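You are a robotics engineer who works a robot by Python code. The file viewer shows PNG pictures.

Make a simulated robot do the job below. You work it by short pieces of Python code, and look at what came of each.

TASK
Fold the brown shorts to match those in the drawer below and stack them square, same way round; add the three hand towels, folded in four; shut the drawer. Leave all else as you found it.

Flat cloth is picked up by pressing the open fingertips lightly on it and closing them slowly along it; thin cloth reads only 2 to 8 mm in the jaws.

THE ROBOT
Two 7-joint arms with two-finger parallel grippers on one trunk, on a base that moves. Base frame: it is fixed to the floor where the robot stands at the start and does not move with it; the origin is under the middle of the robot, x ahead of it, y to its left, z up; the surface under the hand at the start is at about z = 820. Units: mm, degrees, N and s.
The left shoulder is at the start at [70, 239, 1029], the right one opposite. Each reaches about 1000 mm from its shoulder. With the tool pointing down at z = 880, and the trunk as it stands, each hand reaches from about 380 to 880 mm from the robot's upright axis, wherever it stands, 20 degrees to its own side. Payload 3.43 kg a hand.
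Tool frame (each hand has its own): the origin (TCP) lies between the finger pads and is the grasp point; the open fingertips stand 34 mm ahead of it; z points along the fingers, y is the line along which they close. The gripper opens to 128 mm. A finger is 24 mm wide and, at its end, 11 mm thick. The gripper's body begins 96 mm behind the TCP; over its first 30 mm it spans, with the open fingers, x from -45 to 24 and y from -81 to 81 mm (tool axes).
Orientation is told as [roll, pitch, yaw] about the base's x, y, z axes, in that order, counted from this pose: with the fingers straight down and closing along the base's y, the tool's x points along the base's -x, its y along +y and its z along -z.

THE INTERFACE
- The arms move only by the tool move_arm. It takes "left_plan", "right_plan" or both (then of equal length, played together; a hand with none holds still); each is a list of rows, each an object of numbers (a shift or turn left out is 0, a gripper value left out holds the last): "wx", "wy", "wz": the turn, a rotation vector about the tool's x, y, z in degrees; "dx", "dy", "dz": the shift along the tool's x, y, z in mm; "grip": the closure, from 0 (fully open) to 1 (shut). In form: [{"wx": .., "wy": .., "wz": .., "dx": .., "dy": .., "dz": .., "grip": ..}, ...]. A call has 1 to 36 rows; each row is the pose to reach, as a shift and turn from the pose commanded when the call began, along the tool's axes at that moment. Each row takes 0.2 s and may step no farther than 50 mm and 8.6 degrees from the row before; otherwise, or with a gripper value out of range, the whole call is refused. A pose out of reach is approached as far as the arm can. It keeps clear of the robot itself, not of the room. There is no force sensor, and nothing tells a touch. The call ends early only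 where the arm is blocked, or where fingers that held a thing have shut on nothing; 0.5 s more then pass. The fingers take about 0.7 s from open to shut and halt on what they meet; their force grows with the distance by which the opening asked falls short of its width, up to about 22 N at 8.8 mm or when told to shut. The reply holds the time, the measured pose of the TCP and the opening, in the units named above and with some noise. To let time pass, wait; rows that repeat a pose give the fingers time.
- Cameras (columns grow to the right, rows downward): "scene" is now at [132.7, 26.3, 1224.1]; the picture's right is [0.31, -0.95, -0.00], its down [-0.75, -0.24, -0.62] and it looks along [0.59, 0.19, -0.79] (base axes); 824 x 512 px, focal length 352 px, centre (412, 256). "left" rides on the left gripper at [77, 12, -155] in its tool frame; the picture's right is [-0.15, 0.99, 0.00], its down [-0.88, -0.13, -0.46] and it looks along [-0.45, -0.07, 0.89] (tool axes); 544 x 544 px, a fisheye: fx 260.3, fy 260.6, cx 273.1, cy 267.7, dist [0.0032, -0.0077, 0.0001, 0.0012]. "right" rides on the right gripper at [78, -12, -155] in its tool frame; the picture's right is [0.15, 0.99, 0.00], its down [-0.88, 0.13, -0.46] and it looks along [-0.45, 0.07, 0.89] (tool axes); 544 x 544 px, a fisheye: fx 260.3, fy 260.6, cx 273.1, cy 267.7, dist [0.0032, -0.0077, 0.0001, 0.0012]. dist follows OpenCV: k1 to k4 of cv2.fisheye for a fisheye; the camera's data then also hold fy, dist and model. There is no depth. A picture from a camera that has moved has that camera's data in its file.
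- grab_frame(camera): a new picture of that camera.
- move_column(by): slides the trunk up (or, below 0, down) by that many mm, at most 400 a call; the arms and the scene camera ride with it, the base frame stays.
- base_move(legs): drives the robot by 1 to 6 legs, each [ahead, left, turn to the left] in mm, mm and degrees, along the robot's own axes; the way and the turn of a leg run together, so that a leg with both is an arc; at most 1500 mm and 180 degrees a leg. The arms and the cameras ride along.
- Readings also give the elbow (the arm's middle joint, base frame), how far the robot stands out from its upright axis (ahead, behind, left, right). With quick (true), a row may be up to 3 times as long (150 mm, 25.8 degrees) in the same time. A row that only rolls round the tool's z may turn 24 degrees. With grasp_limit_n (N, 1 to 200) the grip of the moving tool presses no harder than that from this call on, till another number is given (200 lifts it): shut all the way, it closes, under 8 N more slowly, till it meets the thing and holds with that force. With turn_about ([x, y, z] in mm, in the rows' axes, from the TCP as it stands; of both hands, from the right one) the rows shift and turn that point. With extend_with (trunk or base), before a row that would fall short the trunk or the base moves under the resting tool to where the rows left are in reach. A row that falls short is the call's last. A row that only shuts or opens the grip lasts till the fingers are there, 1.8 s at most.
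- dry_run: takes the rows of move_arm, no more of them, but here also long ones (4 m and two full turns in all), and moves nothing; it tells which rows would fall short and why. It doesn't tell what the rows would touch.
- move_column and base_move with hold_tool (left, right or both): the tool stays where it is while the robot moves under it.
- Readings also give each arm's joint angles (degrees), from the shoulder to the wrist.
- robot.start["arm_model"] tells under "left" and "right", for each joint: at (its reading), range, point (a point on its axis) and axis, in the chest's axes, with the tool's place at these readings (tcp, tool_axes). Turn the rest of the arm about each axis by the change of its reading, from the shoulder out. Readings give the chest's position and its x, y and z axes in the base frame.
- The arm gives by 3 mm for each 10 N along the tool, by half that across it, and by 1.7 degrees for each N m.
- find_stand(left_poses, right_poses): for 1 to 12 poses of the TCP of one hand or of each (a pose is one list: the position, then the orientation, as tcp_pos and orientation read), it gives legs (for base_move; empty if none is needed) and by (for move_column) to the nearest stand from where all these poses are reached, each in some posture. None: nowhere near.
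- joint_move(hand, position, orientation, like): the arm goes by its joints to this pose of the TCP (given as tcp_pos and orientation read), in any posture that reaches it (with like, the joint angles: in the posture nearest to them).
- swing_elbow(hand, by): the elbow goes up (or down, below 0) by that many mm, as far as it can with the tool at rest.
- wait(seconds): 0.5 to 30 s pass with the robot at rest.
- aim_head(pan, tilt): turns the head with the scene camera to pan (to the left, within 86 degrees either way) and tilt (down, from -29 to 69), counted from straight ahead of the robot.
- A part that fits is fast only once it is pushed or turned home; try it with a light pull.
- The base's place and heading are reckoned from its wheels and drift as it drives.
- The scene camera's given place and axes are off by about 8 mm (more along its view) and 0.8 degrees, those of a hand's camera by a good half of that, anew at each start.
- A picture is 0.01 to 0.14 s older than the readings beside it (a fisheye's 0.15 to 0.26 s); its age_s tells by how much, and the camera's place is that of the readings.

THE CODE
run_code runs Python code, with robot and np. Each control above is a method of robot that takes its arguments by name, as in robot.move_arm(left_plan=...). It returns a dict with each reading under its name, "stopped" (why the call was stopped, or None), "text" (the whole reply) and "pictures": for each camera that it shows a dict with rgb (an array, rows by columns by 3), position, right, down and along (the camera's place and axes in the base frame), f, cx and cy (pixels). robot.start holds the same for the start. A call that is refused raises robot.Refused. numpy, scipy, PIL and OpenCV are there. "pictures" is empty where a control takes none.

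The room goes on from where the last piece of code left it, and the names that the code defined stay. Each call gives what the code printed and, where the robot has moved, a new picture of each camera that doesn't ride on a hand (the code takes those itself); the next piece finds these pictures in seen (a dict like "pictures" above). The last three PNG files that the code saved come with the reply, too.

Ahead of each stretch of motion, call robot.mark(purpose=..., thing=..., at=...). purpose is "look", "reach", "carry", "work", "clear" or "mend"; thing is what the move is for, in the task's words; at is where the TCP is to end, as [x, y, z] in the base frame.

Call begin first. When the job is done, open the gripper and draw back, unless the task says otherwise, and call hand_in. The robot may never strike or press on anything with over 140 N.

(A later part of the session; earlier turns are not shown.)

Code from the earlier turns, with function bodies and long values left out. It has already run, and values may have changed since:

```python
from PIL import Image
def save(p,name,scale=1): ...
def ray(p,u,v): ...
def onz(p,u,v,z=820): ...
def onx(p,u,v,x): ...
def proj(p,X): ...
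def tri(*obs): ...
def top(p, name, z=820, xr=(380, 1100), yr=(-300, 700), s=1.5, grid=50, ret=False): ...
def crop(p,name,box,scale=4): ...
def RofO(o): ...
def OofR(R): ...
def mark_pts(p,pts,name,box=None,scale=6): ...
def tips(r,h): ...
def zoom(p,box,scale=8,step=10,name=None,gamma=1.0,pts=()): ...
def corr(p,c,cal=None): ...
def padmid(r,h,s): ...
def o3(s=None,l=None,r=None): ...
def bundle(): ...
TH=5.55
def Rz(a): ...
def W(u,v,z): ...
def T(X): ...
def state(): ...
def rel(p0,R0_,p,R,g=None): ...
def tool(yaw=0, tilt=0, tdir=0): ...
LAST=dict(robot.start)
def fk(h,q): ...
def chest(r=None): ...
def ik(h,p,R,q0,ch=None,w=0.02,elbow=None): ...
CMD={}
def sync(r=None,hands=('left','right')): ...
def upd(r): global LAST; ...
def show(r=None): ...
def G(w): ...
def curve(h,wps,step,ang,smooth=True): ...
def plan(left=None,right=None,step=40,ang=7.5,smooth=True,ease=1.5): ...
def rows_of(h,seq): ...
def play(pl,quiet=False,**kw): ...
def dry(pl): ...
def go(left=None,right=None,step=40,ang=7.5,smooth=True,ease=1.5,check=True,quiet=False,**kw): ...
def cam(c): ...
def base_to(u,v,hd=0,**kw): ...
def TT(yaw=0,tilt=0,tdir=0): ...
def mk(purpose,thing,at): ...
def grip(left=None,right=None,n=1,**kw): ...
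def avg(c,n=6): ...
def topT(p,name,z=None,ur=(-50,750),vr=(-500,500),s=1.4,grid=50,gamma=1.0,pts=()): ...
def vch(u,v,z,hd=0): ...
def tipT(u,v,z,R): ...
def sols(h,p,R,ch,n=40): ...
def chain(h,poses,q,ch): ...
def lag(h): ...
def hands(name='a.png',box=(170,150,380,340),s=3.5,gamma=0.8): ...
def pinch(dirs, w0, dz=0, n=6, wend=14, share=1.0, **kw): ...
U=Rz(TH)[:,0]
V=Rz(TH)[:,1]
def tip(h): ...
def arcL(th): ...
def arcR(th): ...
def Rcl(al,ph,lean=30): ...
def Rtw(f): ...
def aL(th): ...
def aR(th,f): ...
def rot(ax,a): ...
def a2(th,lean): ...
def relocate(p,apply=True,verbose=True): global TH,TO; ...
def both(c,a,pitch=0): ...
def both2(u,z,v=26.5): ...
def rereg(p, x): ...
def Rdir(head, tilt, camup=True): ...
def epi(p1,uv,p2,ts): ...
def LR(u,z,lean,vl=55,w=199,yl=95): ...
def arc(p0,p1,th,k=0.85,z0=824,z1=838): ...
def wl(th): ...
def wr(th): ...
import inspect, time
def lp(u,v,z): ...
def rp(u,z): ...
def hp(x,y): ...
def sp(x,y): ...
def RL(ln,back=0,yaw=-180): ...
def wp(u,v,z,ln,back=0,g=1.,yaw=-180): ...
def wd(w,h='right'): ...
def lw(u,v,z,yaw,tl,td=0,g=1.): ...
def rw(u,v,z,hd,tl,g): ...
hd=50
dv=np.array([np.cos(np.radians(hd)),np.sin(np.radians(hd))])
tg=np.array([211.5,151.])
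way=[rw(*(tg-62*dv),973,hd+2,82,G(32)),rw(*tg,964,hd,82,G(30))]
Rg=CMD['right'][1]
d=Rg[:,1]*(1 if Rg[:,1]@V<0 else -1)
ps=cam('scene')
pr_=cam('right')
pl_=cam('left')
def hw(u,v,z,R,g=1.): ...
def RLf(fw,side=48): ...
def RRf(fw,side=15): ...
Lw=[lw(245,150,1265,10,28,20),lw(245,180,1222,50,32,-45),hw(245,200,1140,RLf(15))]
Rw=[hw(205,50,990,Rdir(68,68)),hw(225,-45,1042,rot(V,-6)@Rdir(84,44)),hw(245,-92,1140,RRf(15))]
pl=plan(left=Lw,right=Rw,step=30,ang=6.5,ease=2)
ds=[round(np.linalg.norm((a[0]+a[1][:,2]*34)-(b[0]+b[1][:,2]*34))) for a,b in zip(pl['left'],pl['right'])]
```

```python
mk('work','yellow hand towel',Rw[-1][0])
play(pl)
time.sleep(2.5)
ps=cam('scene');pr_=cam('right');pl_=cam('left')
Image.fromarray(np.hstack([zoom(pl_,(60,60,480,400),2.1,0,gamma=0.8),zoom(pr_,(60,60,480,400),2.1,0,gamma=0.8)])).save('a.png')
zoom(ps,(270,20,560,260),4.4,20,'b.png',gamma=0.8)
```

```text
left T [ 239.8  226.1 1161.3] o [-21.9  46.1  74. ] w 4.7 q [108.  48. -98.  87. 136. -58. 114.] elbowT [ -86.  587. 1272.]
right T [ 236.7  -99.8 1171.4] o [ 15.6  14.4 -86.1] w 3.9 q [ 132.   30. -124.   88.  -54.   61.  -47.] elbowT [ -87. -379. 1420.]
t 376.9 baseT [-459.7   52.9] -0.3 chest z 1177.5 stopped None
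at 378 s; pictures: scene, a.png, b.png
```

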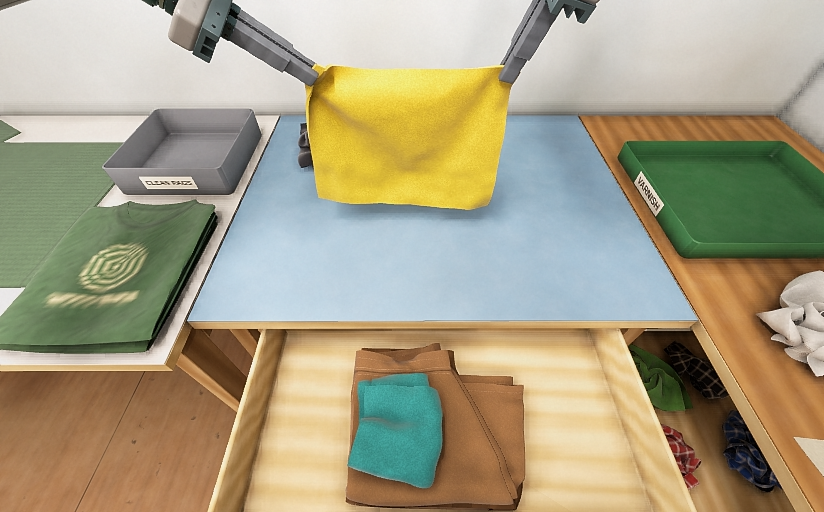

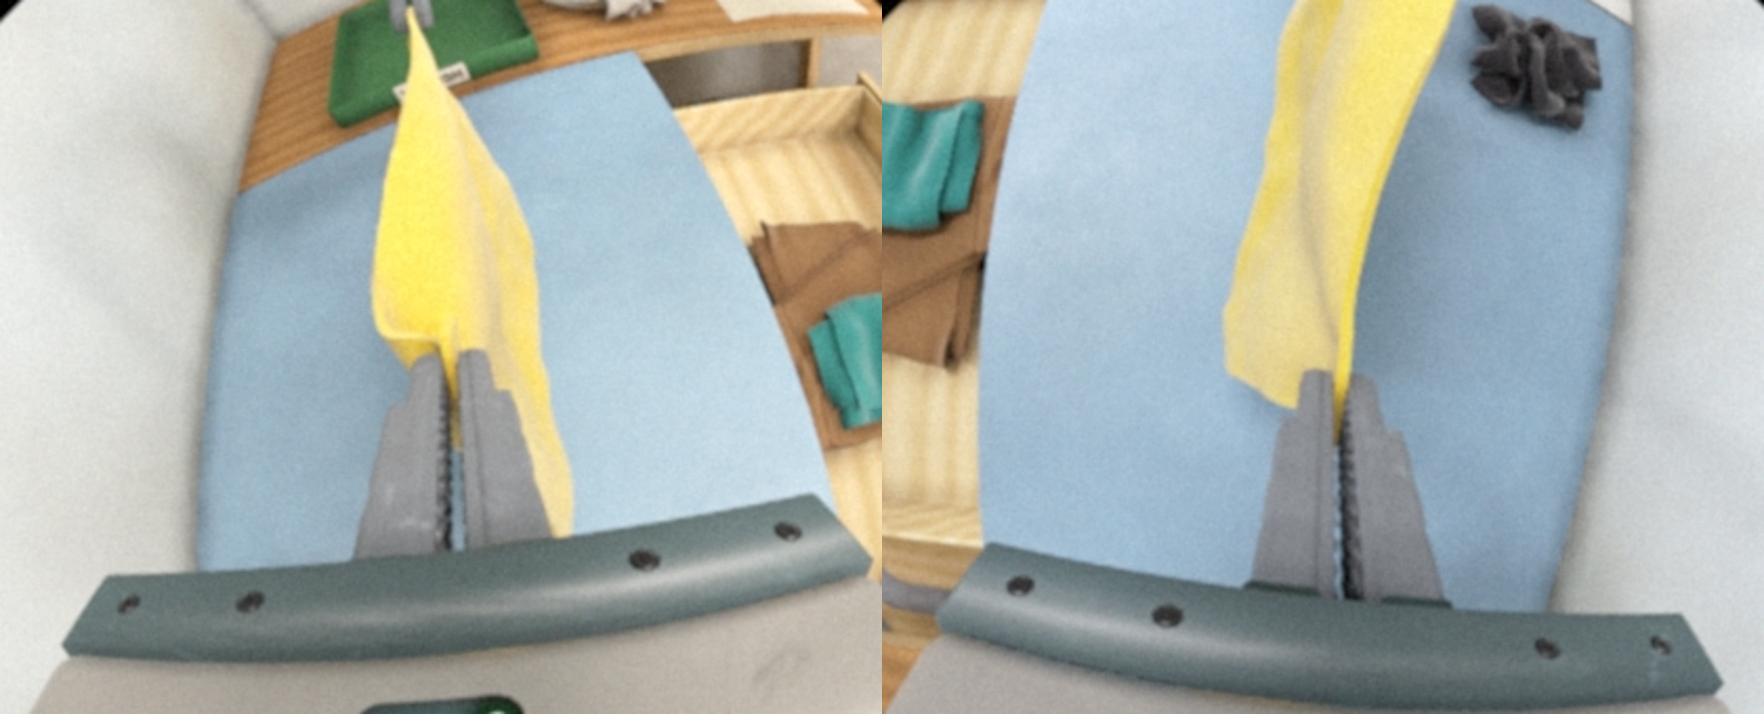

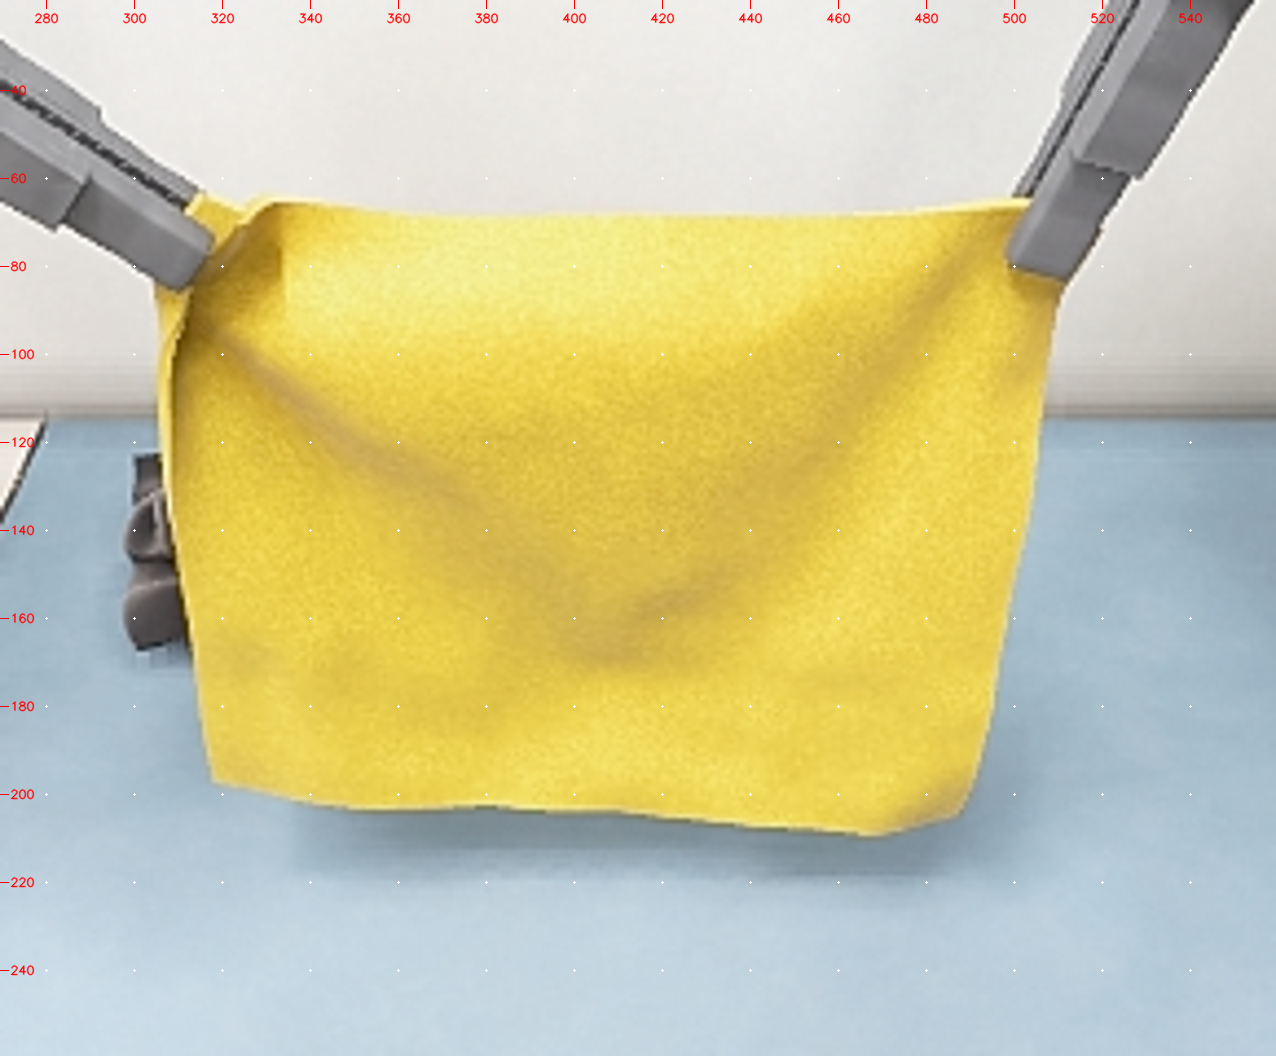

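```python
ps=avg('scene',3);pr_=avg('right',3);pl_=avg('left',3)
Image.fromarray(np.hstack([zoom(pl_,(220,180,360,330),6,10,gamma=0.8),zoom(pr_,(200,150,340,300),6,10,gamma=0.8)])).save('a.png')
for nm,q in [('botL',(317.5,197)),('botM',(400,204)),('botR2',(469,209)),('botR',(488,205)),('topL',(315,63.5)),('topM',(410,68)),('topR',(503,65))]:
    o,d=ray(ps,*q);o=T(o);d=Rz(TH).T@d
    print(nm,[(o+d*(u-o[0])/d[0]).round() for u in(225,245,265)])
X,e=tri((ps,469,209),(pr_,223.5,233));print(T(X),e)
X,e=tri((ps,488,205),(pr_,254,253));print(T(X),e)
```

```text
botL [array([225., 239., 913.]), array([245., 246., 896.]), array([265., 253., 879.])]
botM [array([225.,  76., 894.]), array([245.,  77., 876.]), array([265.,  78., 858.])]
botR2 [array([225., -66., 880.]), array([245., -71., 862.]), array([265., -75., 843.])]
botR [array([ 225., -104.,  891.]), array([ 245., -109.,  873.]), array([ 265., -115.,  855.])]
topL [array([ 225.,  191., 1164.]), array([ 245.,  196., 1156.]), array([ 265.,  201., 1148.])]
topM [array([ 225.,   54., 1157.]), array([ 245.,   54., 1149.]), array([ 265.,   54., 1141.])]
topR [array([ 225.,  -81., 1161.]), array([ 245.,  -86., 1153.]), array([ 265.,  -91., 1145.])]
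[241.  -90.5 864.4] [20.4, 20.4]
[ 315.8 -141.2  808.7] [11.1, 11.1]
at 378 s; pictures: a.png
```

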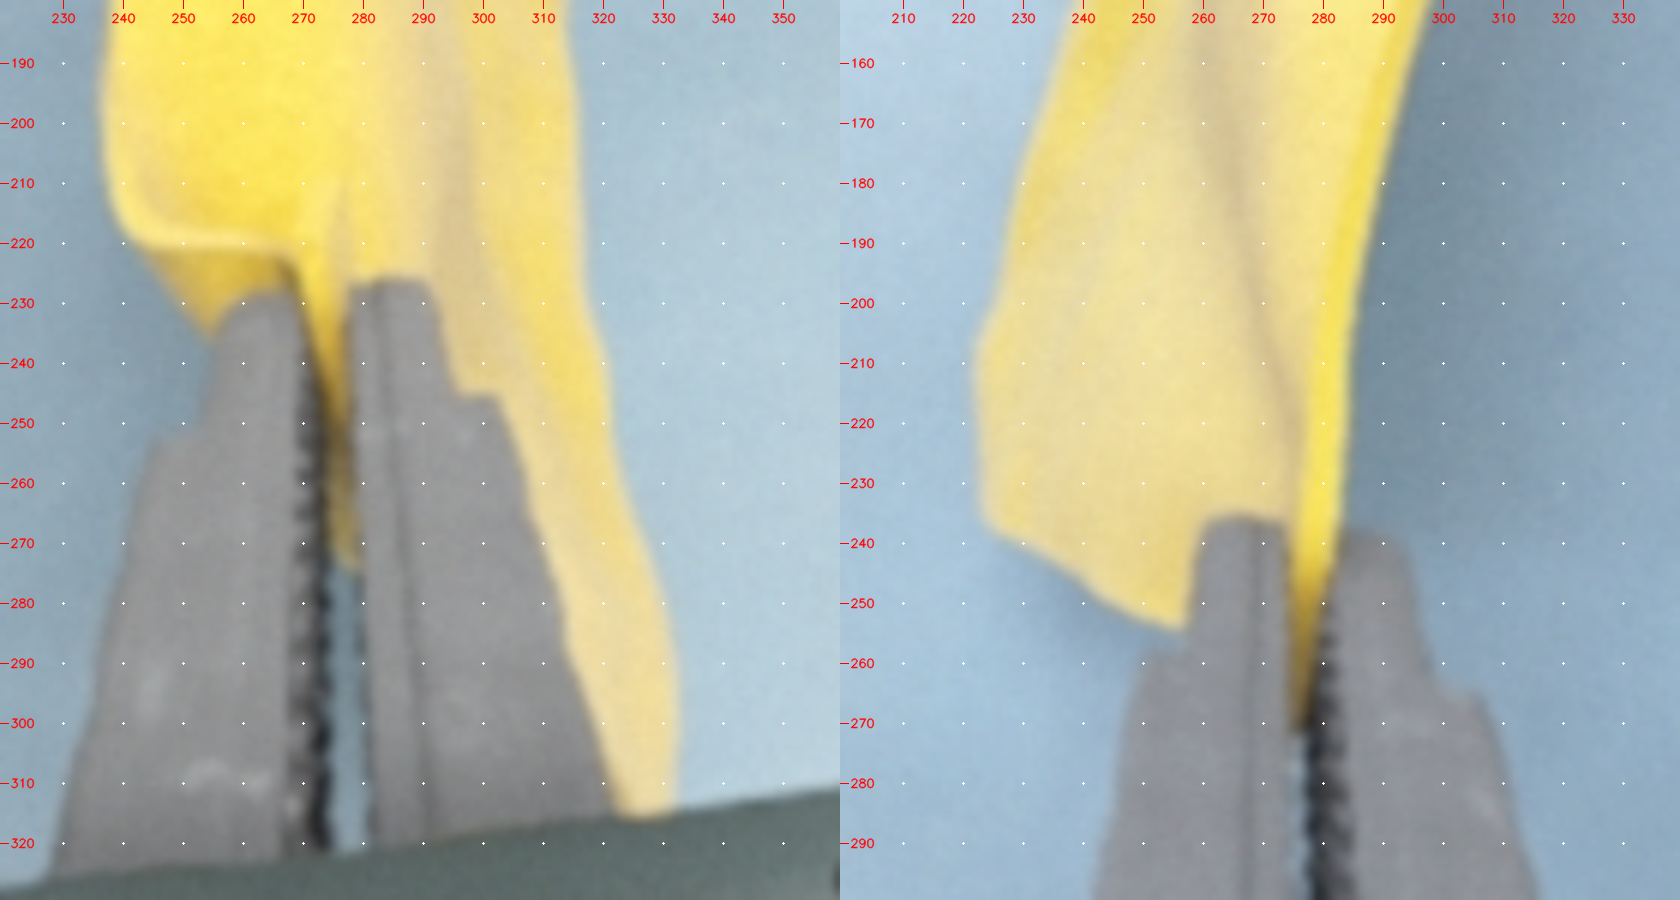

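```python
vL,vR=204,-97
path=[(170,1128,15,-8),(118,1100,14,-12),(135,1068,12,-12),(185,1035,11,-9),(240,995,12,-6),(285,958,14,-4)]
Lw=[hw(u,vL,z+dz,RLf(f)) for u,z,f,dz in path];Rw=[hw(u,vR,z,RRf(f)) for u,z,f,dz in path]
mk('work','yellow hand towel',Rw[-1][0])
go(left=Lw,right=Rw,step=20,ang=5,ease=2)
ps=avg('scene',3);pr_=avg('right',2);pl_=avg('left',2)
Image.fromarray(np.hstack([zoom(pl_,(60,60,480,400),2.1,0,gamma=0.8),zoom(pr_,(60,60,480,400),2.1,0,gamma=0.8)])).save('a.png')
topT(ps,'t.png',z=823,ur=(80,420),vr=(-200,300),s=2.6,gamma=0.8)
```

```text
left T [279.9 229.6 976. ] o [-20.6  46.3  75.1] w 4.7 q [ 91.  44. -98.  80. 134. -50. 100.] elbowT [ -57.  569. 1177.]
right T [ 277.  -105.4  989.2] o [ 14.2  14.3 -86.3] w 3.9 q [ 115.   29. -127.   87.  -65.   49.  -46.] elbowT [ -27. -374. 1322.]
t 383.3 baseT [-459.7   52.9] -0.3 chest z 1178.4 stopped None
at 384 s; pictures: scene, a.png, t.png
```

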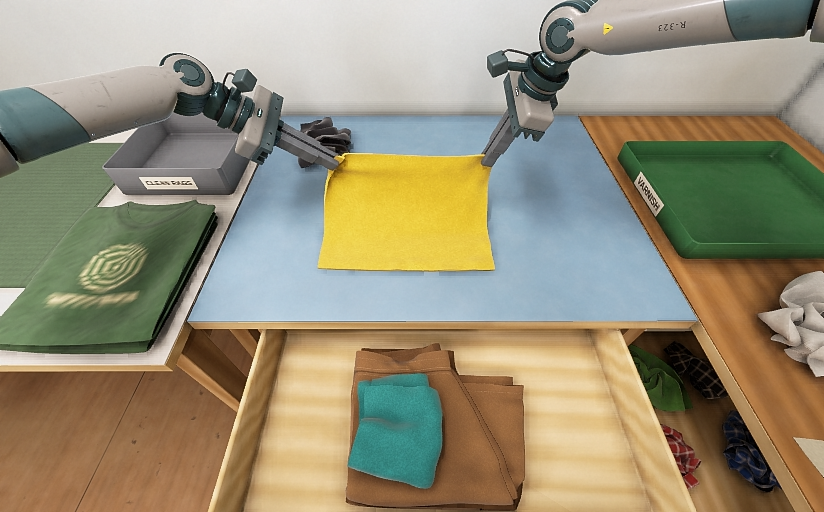

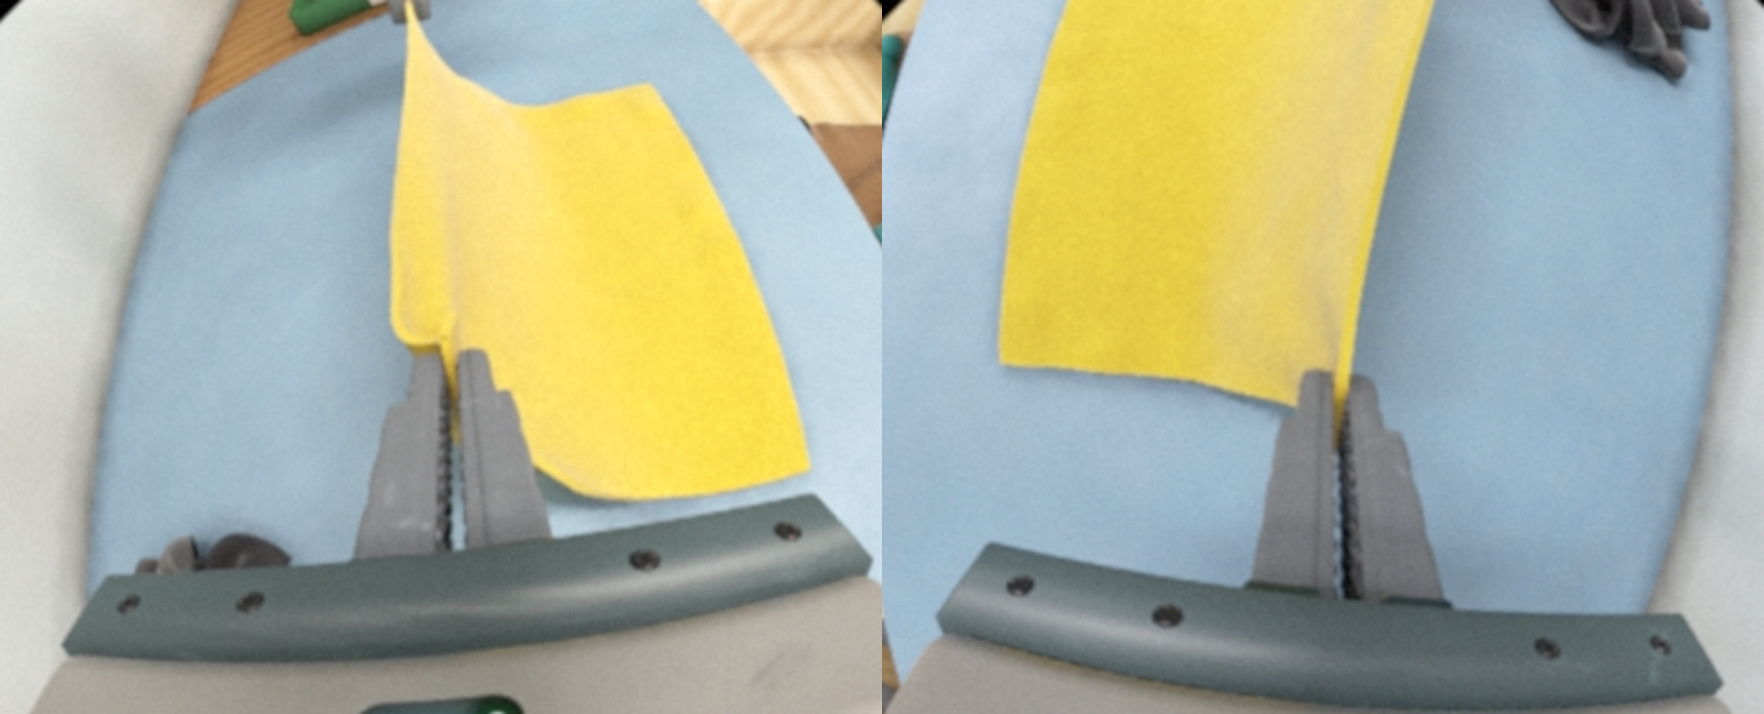

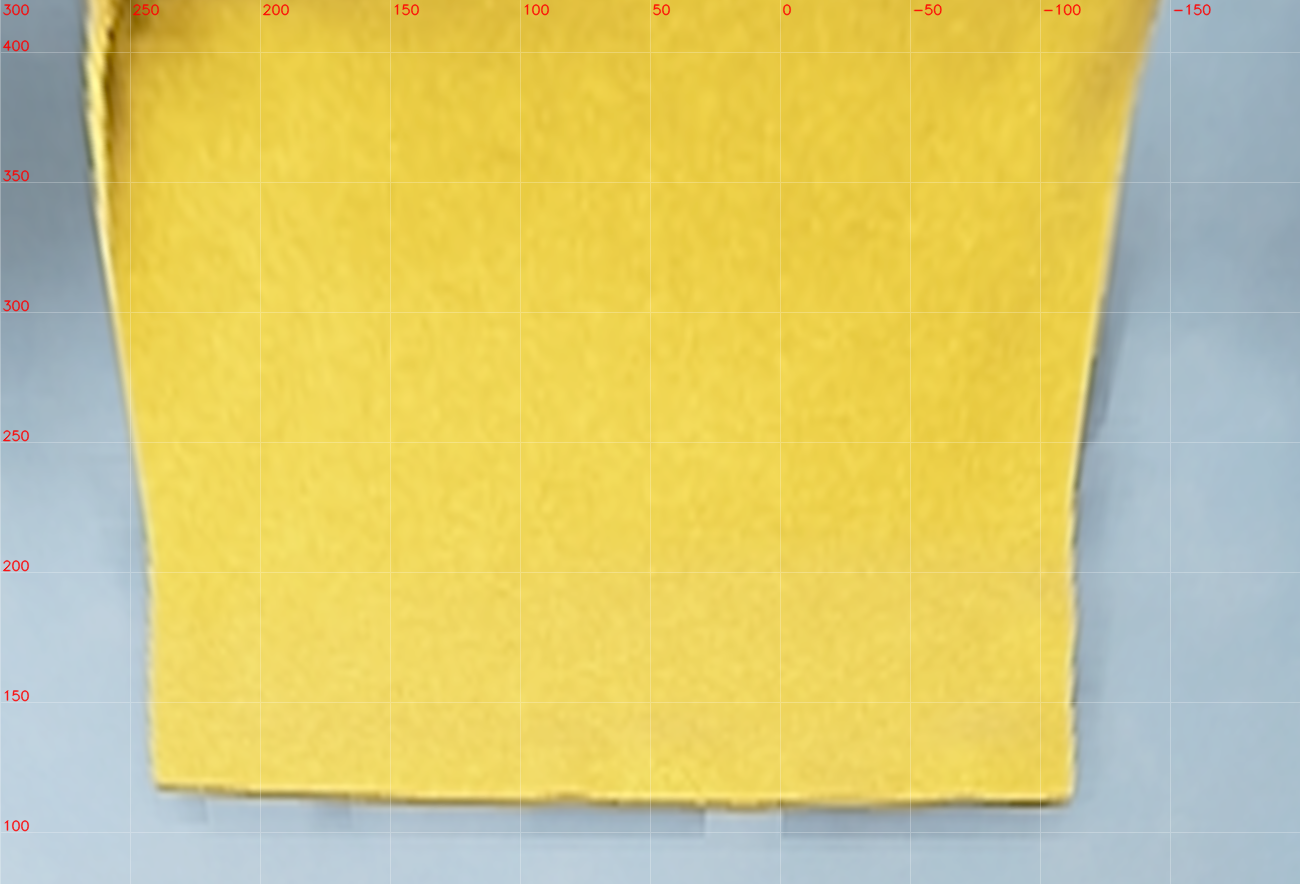

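```python
path=[(258,940,16),(210,927,22),(168,900,29),(143,870,35),(134,848,38)]
Lw=[hw(u+7*(i+1)/5,204+6*(i+1)/5,z,RLf(f)) for i,(u,z,f) in enumerate(path)];Rw=[hw(u,-97+4*(i+1)/5,z-2*(i+1)/5,RRf(f*1.15)) for i,(u,z,f) in enumerate(path)]
mk('work','yellow hand towel',Rw[-1][0])
go(left=Lw,right=Rw,step=18,ang=5,ease=2)
ps=avg('scene',3);pr_=avg('right',2);pl_=avg('left',2)
Image.fromarray(np.hstack([zoom(pl_,(120,60,440,380),2.7,0,gamma=0.8),zoom(pr_,(120,60,440,380),2.7,0,gamma=0.8)])).save('a.png')
topT(ps,'t.png',z=823,ur=(60,320),vr=(-200,300),s=2.6,gamma=0.8)
```

```text
left T [128.  235.7 866.2] o [-49.4  36.2  55.5] w 4.7 q [  91.   60. -123.  116.   96.   -3.  112.] elbowT [-144.  648. 1162.]
right T [ 110.9 -101.8  870.4] o [ 44.8  10.6 -79.6] w 3.9 q [  91.   46. -119.  135. -161.   63.   18.] elbowT [ -67. -475. 1165.]
t 386.8 baseT [-459.7   52.9] -0.3 chest z 1176.5 stopped None
at 387 s; pictures: scene, a.png, t.png
```

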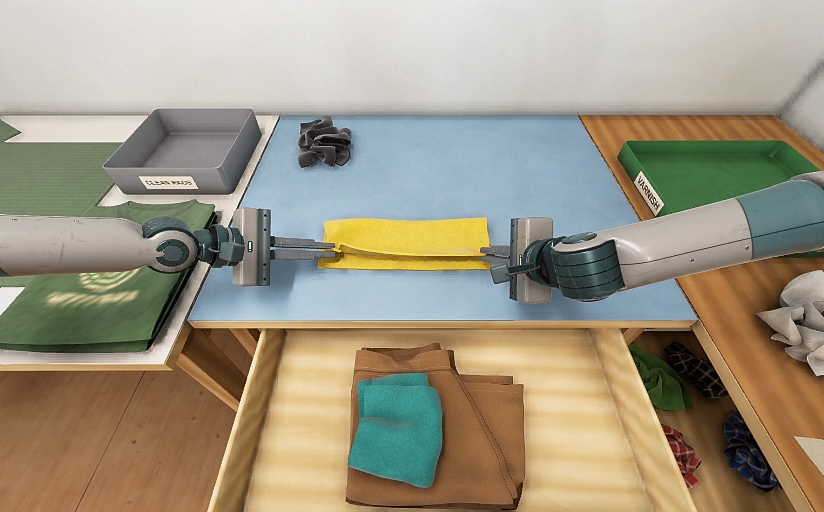

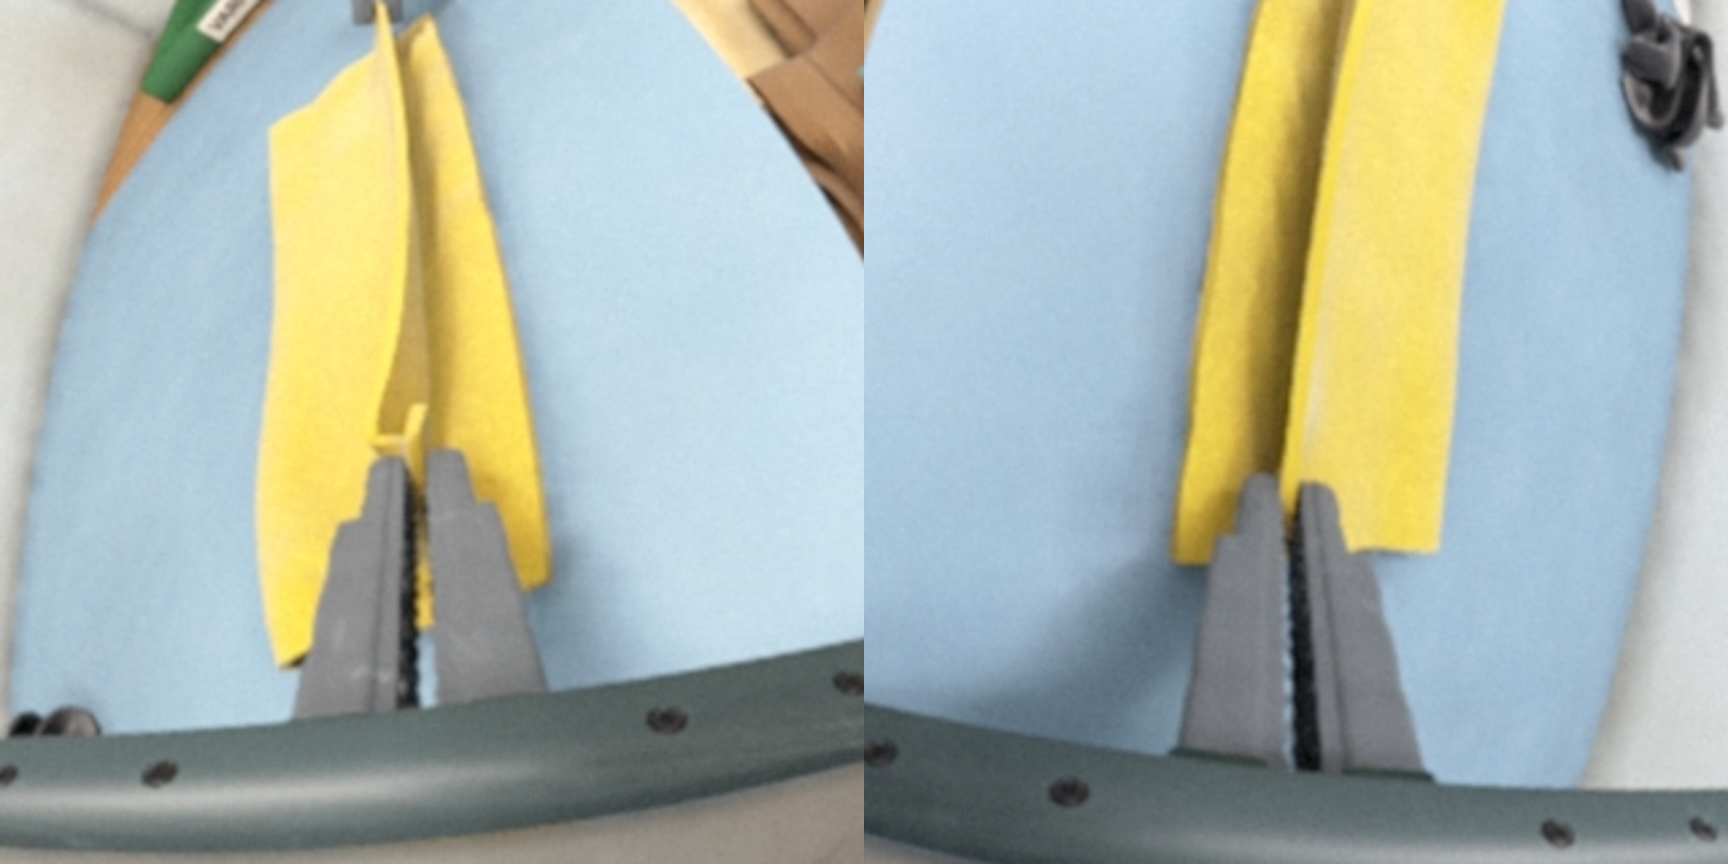

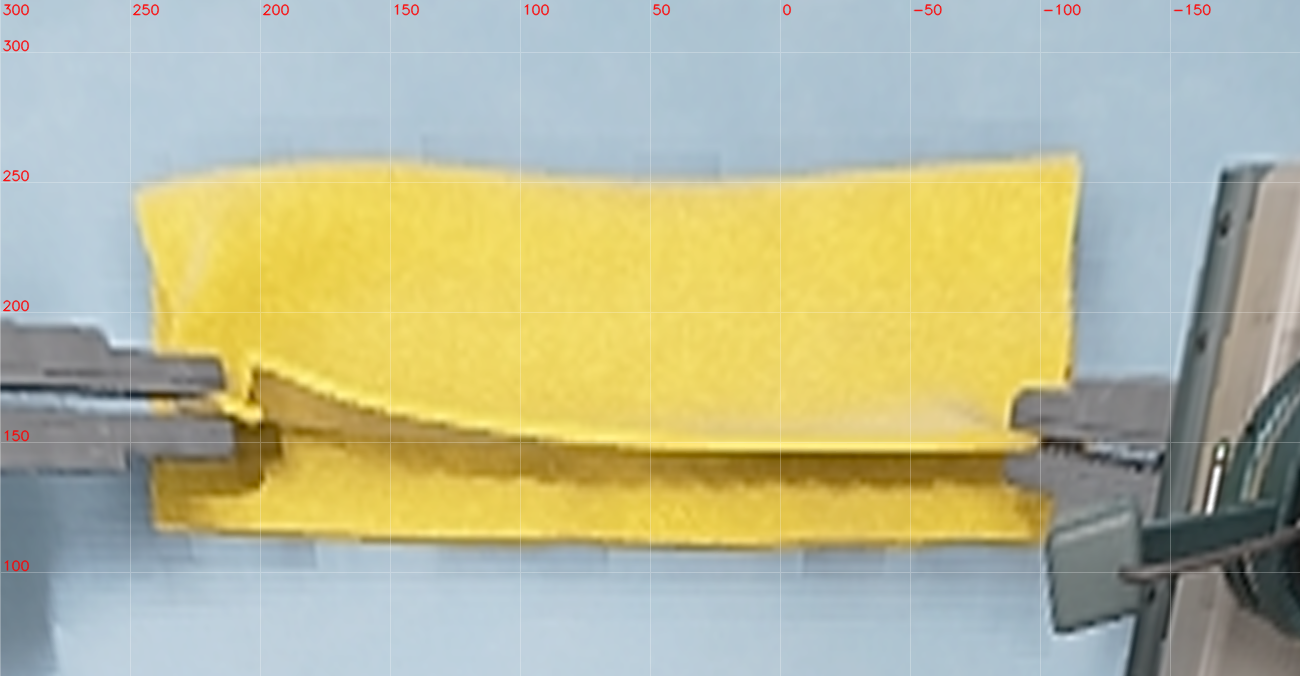

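```python
RLn=CMD['left'][1];RRn=CMD['right'][1]
tl=T(CMD['left'][0]+RLn[:,2]*34);tr=T(CMD['right'][0]+RRn[:,2]*34)
Lw=[hw(tl[0]-6,tl[1]+4,tl[2]+2,RLn,G(28)),hw(tl[0]-30,tl[1]+30,tl[2]+12,RLn,G(34)),hw(tl[0]-25,tl[1]+60,tl[2]+60,TT(50,45,-50),G(44)),hw(175,232,915,TT(0,10,0),G(50))]
Rw=[hw(tr[0]-6,tr[1]-2,tr[2]+2,RRn,G(28)),hw(tr[0]-32,tr[1]-22,tr[2]+12,RRf(40,18),G(34)),hw(tr[0]-30,tr[1]-70,tr[2]+60,RRf(25,28),G(44)),hw(110,-230,960,RRf(8,40),G(48))]
mk('clear','yellow hand towel',Lw[-1][0])
pl=plan(left=Lw,right=Rw,step=22,ang=7)
for h in pl: pl[h]=[(CMD[h][0],CMD[h][1],G(18))]+pl[h]
if dry(pl): play(pl)
ps=avg('scene',3);pr_=avg('right',2);pl_=avg('left',2)
Image.fromarray(np.hstack([zoom(pl_,(120,60,440,380),2.7,0,gamma=0.8),zoom(pr_,(120,60,440,380),2.7,0,gamma=0.8)])).save('a.png')
topT(ps,'t.png',z=826,ur=(60,320),vr=(-200,300),s=2.6,gamma=0.8)
```

```text
left T [169.5 231.9 948.2] o [  0.1 -10.   -0.1] w 49.1 q [ 110.   35. -117.  107.   91.  -67.   70.] elbowT [ -34.  513. 1288.]
right T [ 106.2 -252.   985.9] o [ 10.2  39.5 -83.5] w 46.8 q [ 108.   69. -115.  108.  -52.   54.  -70.] elbowT [-208. -576. 1221.]
t 392.2 baseT [-459.7   52.9] -0.3 chest z 1177.2 stopped None
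at 392 s; pictures: scene, a.png, t.png
```

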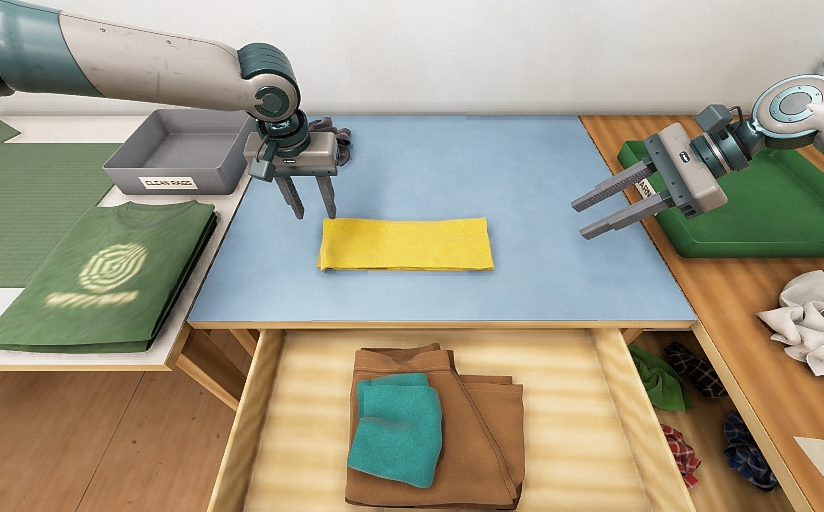

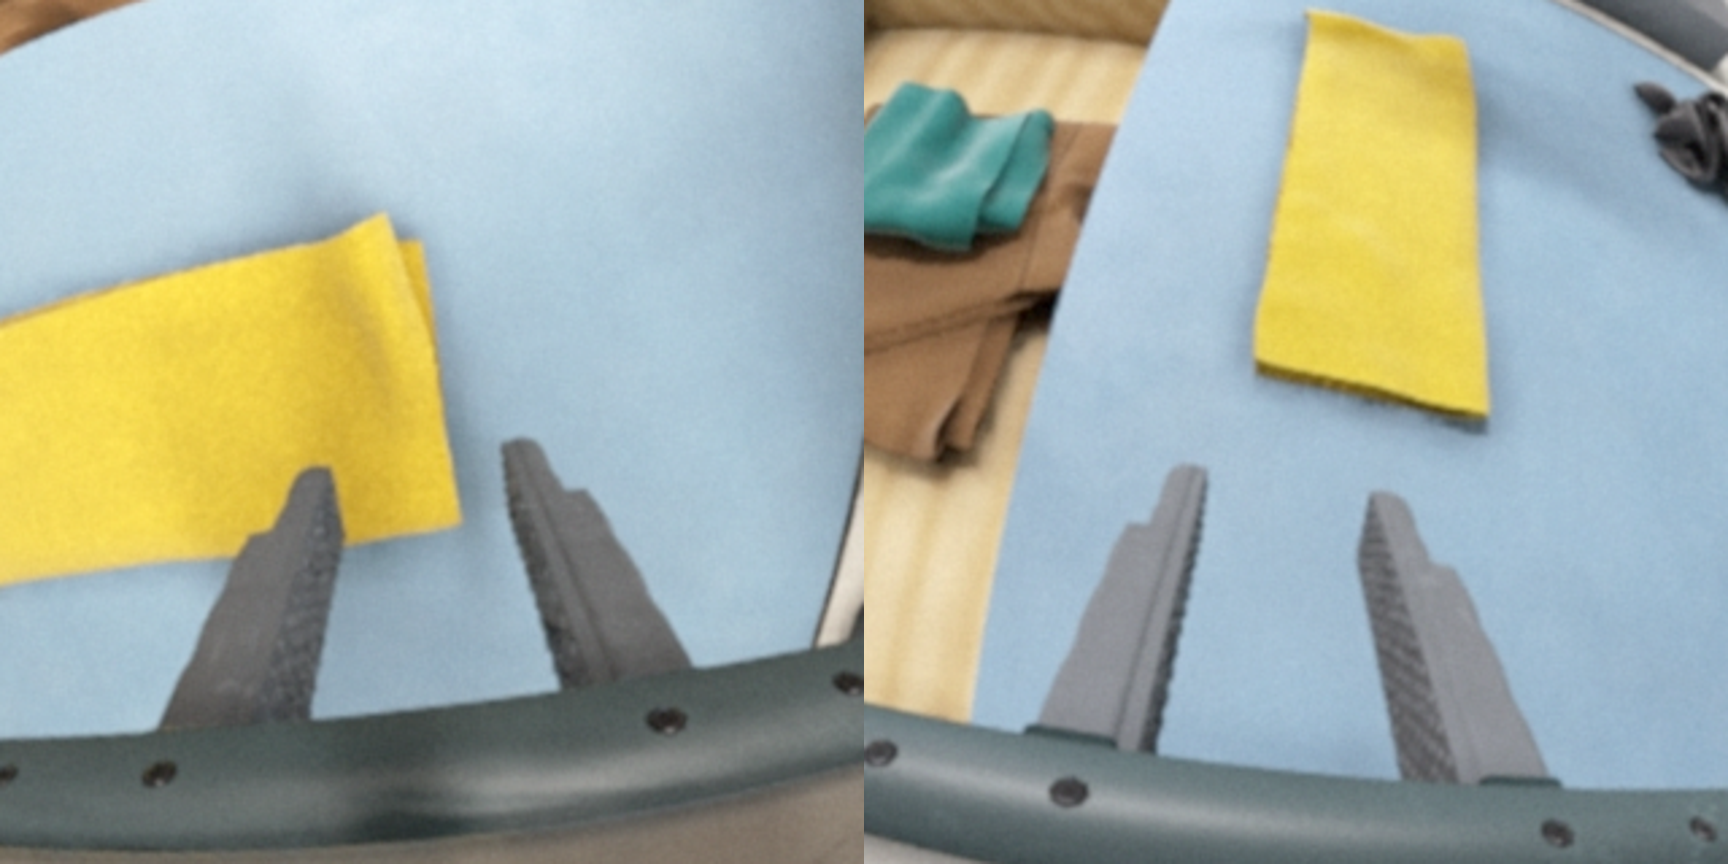

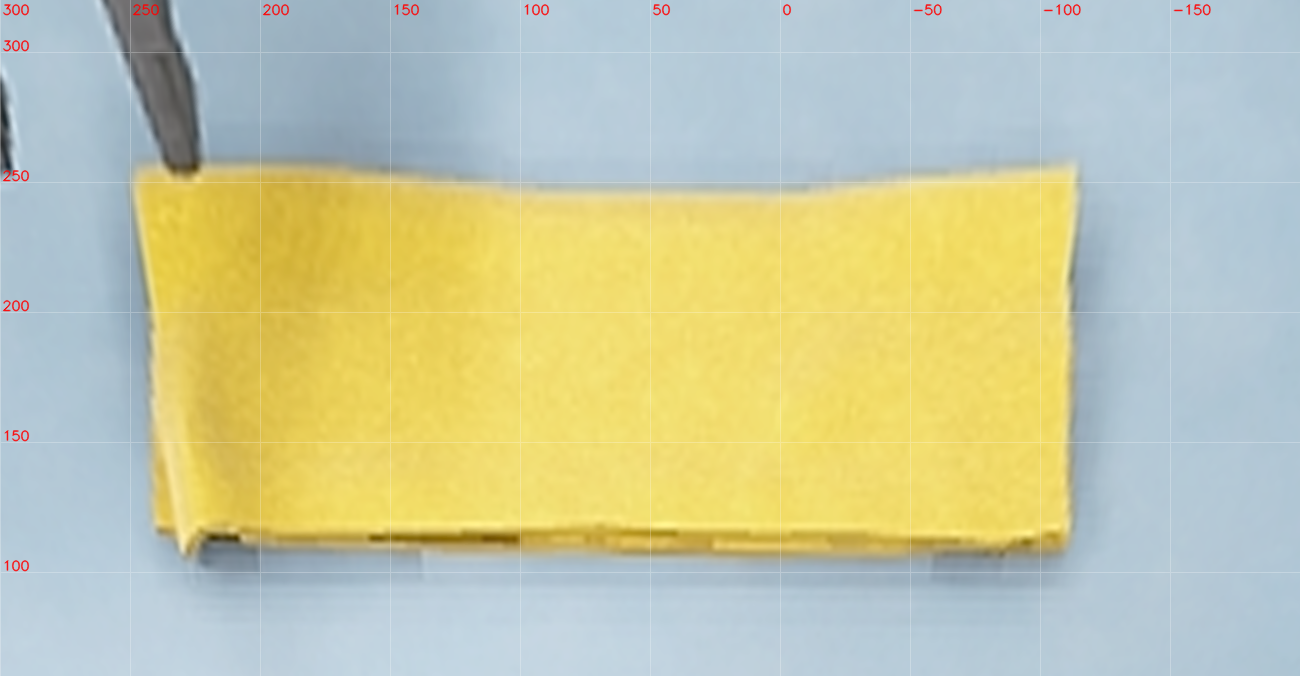

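```python
print([T(onz(pl_,120+x/2.7,60+y/2.7,z)) for x,y,z in [(423,241,823),(461,522,828),(441,385,824)]])
e=T(onz(pl_,120+441/2.7,60+385/2.7,824))[1]*0.5+242*0.5
Rg=rot(U,-6)@TT(1,2,0)
P=(181,e+4-24,822.2);print(P)
way=[hw(P[0]-1,P[1]+2,860,Rg,G(48)),hw(*P,Rg,G(48))]
mk('reach','yellow hand towel',way[-1][0])
go(left=way,step=25,quiet=True)
print(lag('left'))
p0=avg('left',2)
d=Rg[:,1]*(1 if Rg[:,1]@V<0 else -1)
mk('work','yellow hand towel',CMD['left'][0]+d*22)
pinch({'left':d},48,n=6,wend=16)
print(lag('left'),LAST['left_grip_width'])
p1=avg('left',3)
Image.fromarray(np.hstack([zoom(p0,(130,120,420,340),3,0,gamma=0.8),zoom(p1,(130,120,420,340),3,0,gamma=0.8)])).save('a.png')
```

```text
[array([122.1, 243.2, 823. ]), array([247.5, 243.3, 828. ]), array([182.1, 242.3, 824. ])]
(181, np.float64(222.17024194973015), 822.2)
[0.3 0.4 1.3]
[1.3 0.8 0.8] 8.8
at 396 s; pictures: scene, a.png
```

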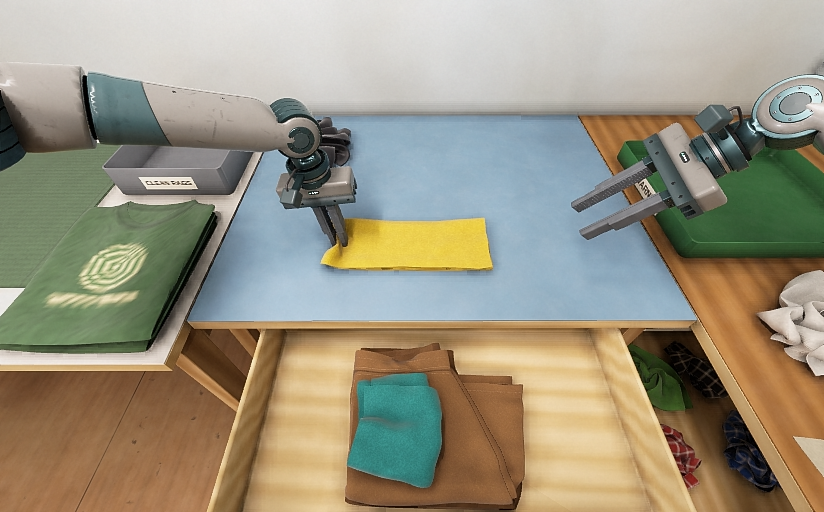

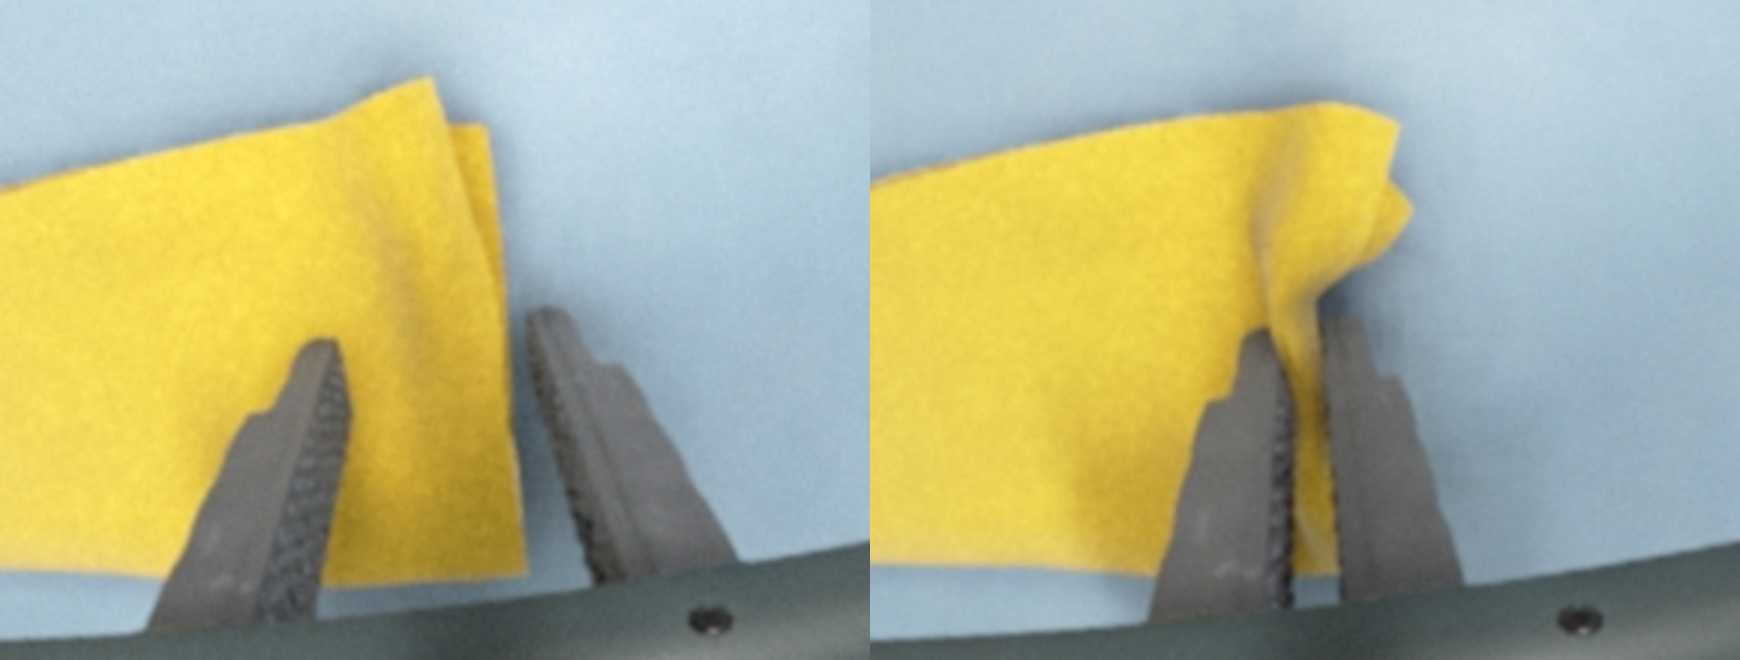

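```python
t0=T(CMD['left'][0]+CMD['left'][1][:,2]*34);print(t0)
way=[hw(t0[0],t0[1]-6,870,rot(U,-3)@TT(0,1,0)),lw(172,140,985,-15,4,60),lw(150,70,1095,-50,12,35),lw(110,20,1165,-90,22,0)]
mk('carry','yellow hand towel',tipT(-200,-62,745,TT(-90,36,0)))
go(left=way,step=32,ang=6,ease=2)
base_to(-640,53,0)
time.sleep(2)
ps=cam('scene');relocate(ps)
Image.fromarray(np.asarray(ps['rgb']).astype(np.uint8)).resize((1648,1024),Image.BICUBIC).save('s.png')
pr_=cam('right');zoom(pr_,(0,0,544,400),2,0,'a.png',gamma=0.8);show()
```

```text
[181.4 200.8 824.5]
left T [  98.3   20.1 1196.1] o [ 21.7   0.  -89.9] w 7.8 q [125.  13. -94. 103. 102. -86.  -1.] elbowT [ -36.  357. 1419.]
right T [ 106.2 -252.1  985.9] o [ 10.2  39.6 -83.5] w 46.8 q [ 110.   68. -118.  108.  -52.   53.  -70.] elbowT [-207. -575. 1227.]
t 400.6 baseT [-459.7   52.9] -0.3 chest z 1177.0 stopped None
left T [ -79.6   22.9 1195.6] o [ 21.8   0.1 -89.6] w 7.8 q [125.  13. -94. 103. 102. -86.  -1.] elbowT [-216.  360. 1419.]
right T [ -70.3 -249.2  985.4] o [ 10.2  39.6 -83.3] w 46.8 q [ 110.   68. -118.  108.  -52.   53.  -70.] elbowT [-383. -574. 1227.]
t 403.1 baseT [-637.8   49.3] 0.1 chest z 1176.9 stopped None
table shift [ 1.2  1.2 -0.2 -0.1  0.1] {'f': 32, 'l': 33, 'r': 27, 'b': 23} med 0.46
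left T [ -80.9   21.4 1195.6] o [ 21.8   0.1 -89.4] w 7.8 q [125.  13. -94. 103. 102. -86.  -1.] elbowT [-218.  358. 1419.]
right T [ -70.6 -250.7  985.4] o [ 10.2  39.6 -83.1] w 46.8 q [ 110.   68. -118.  108.  -52.   53.  -70.] elbowT [-382. -576. 1227.]
t 403.1 baseT [-639.1   45.9] 0.3 chest z 1176.9 stopped None
at 407 s; pictures: scene, s.png, a.png
```

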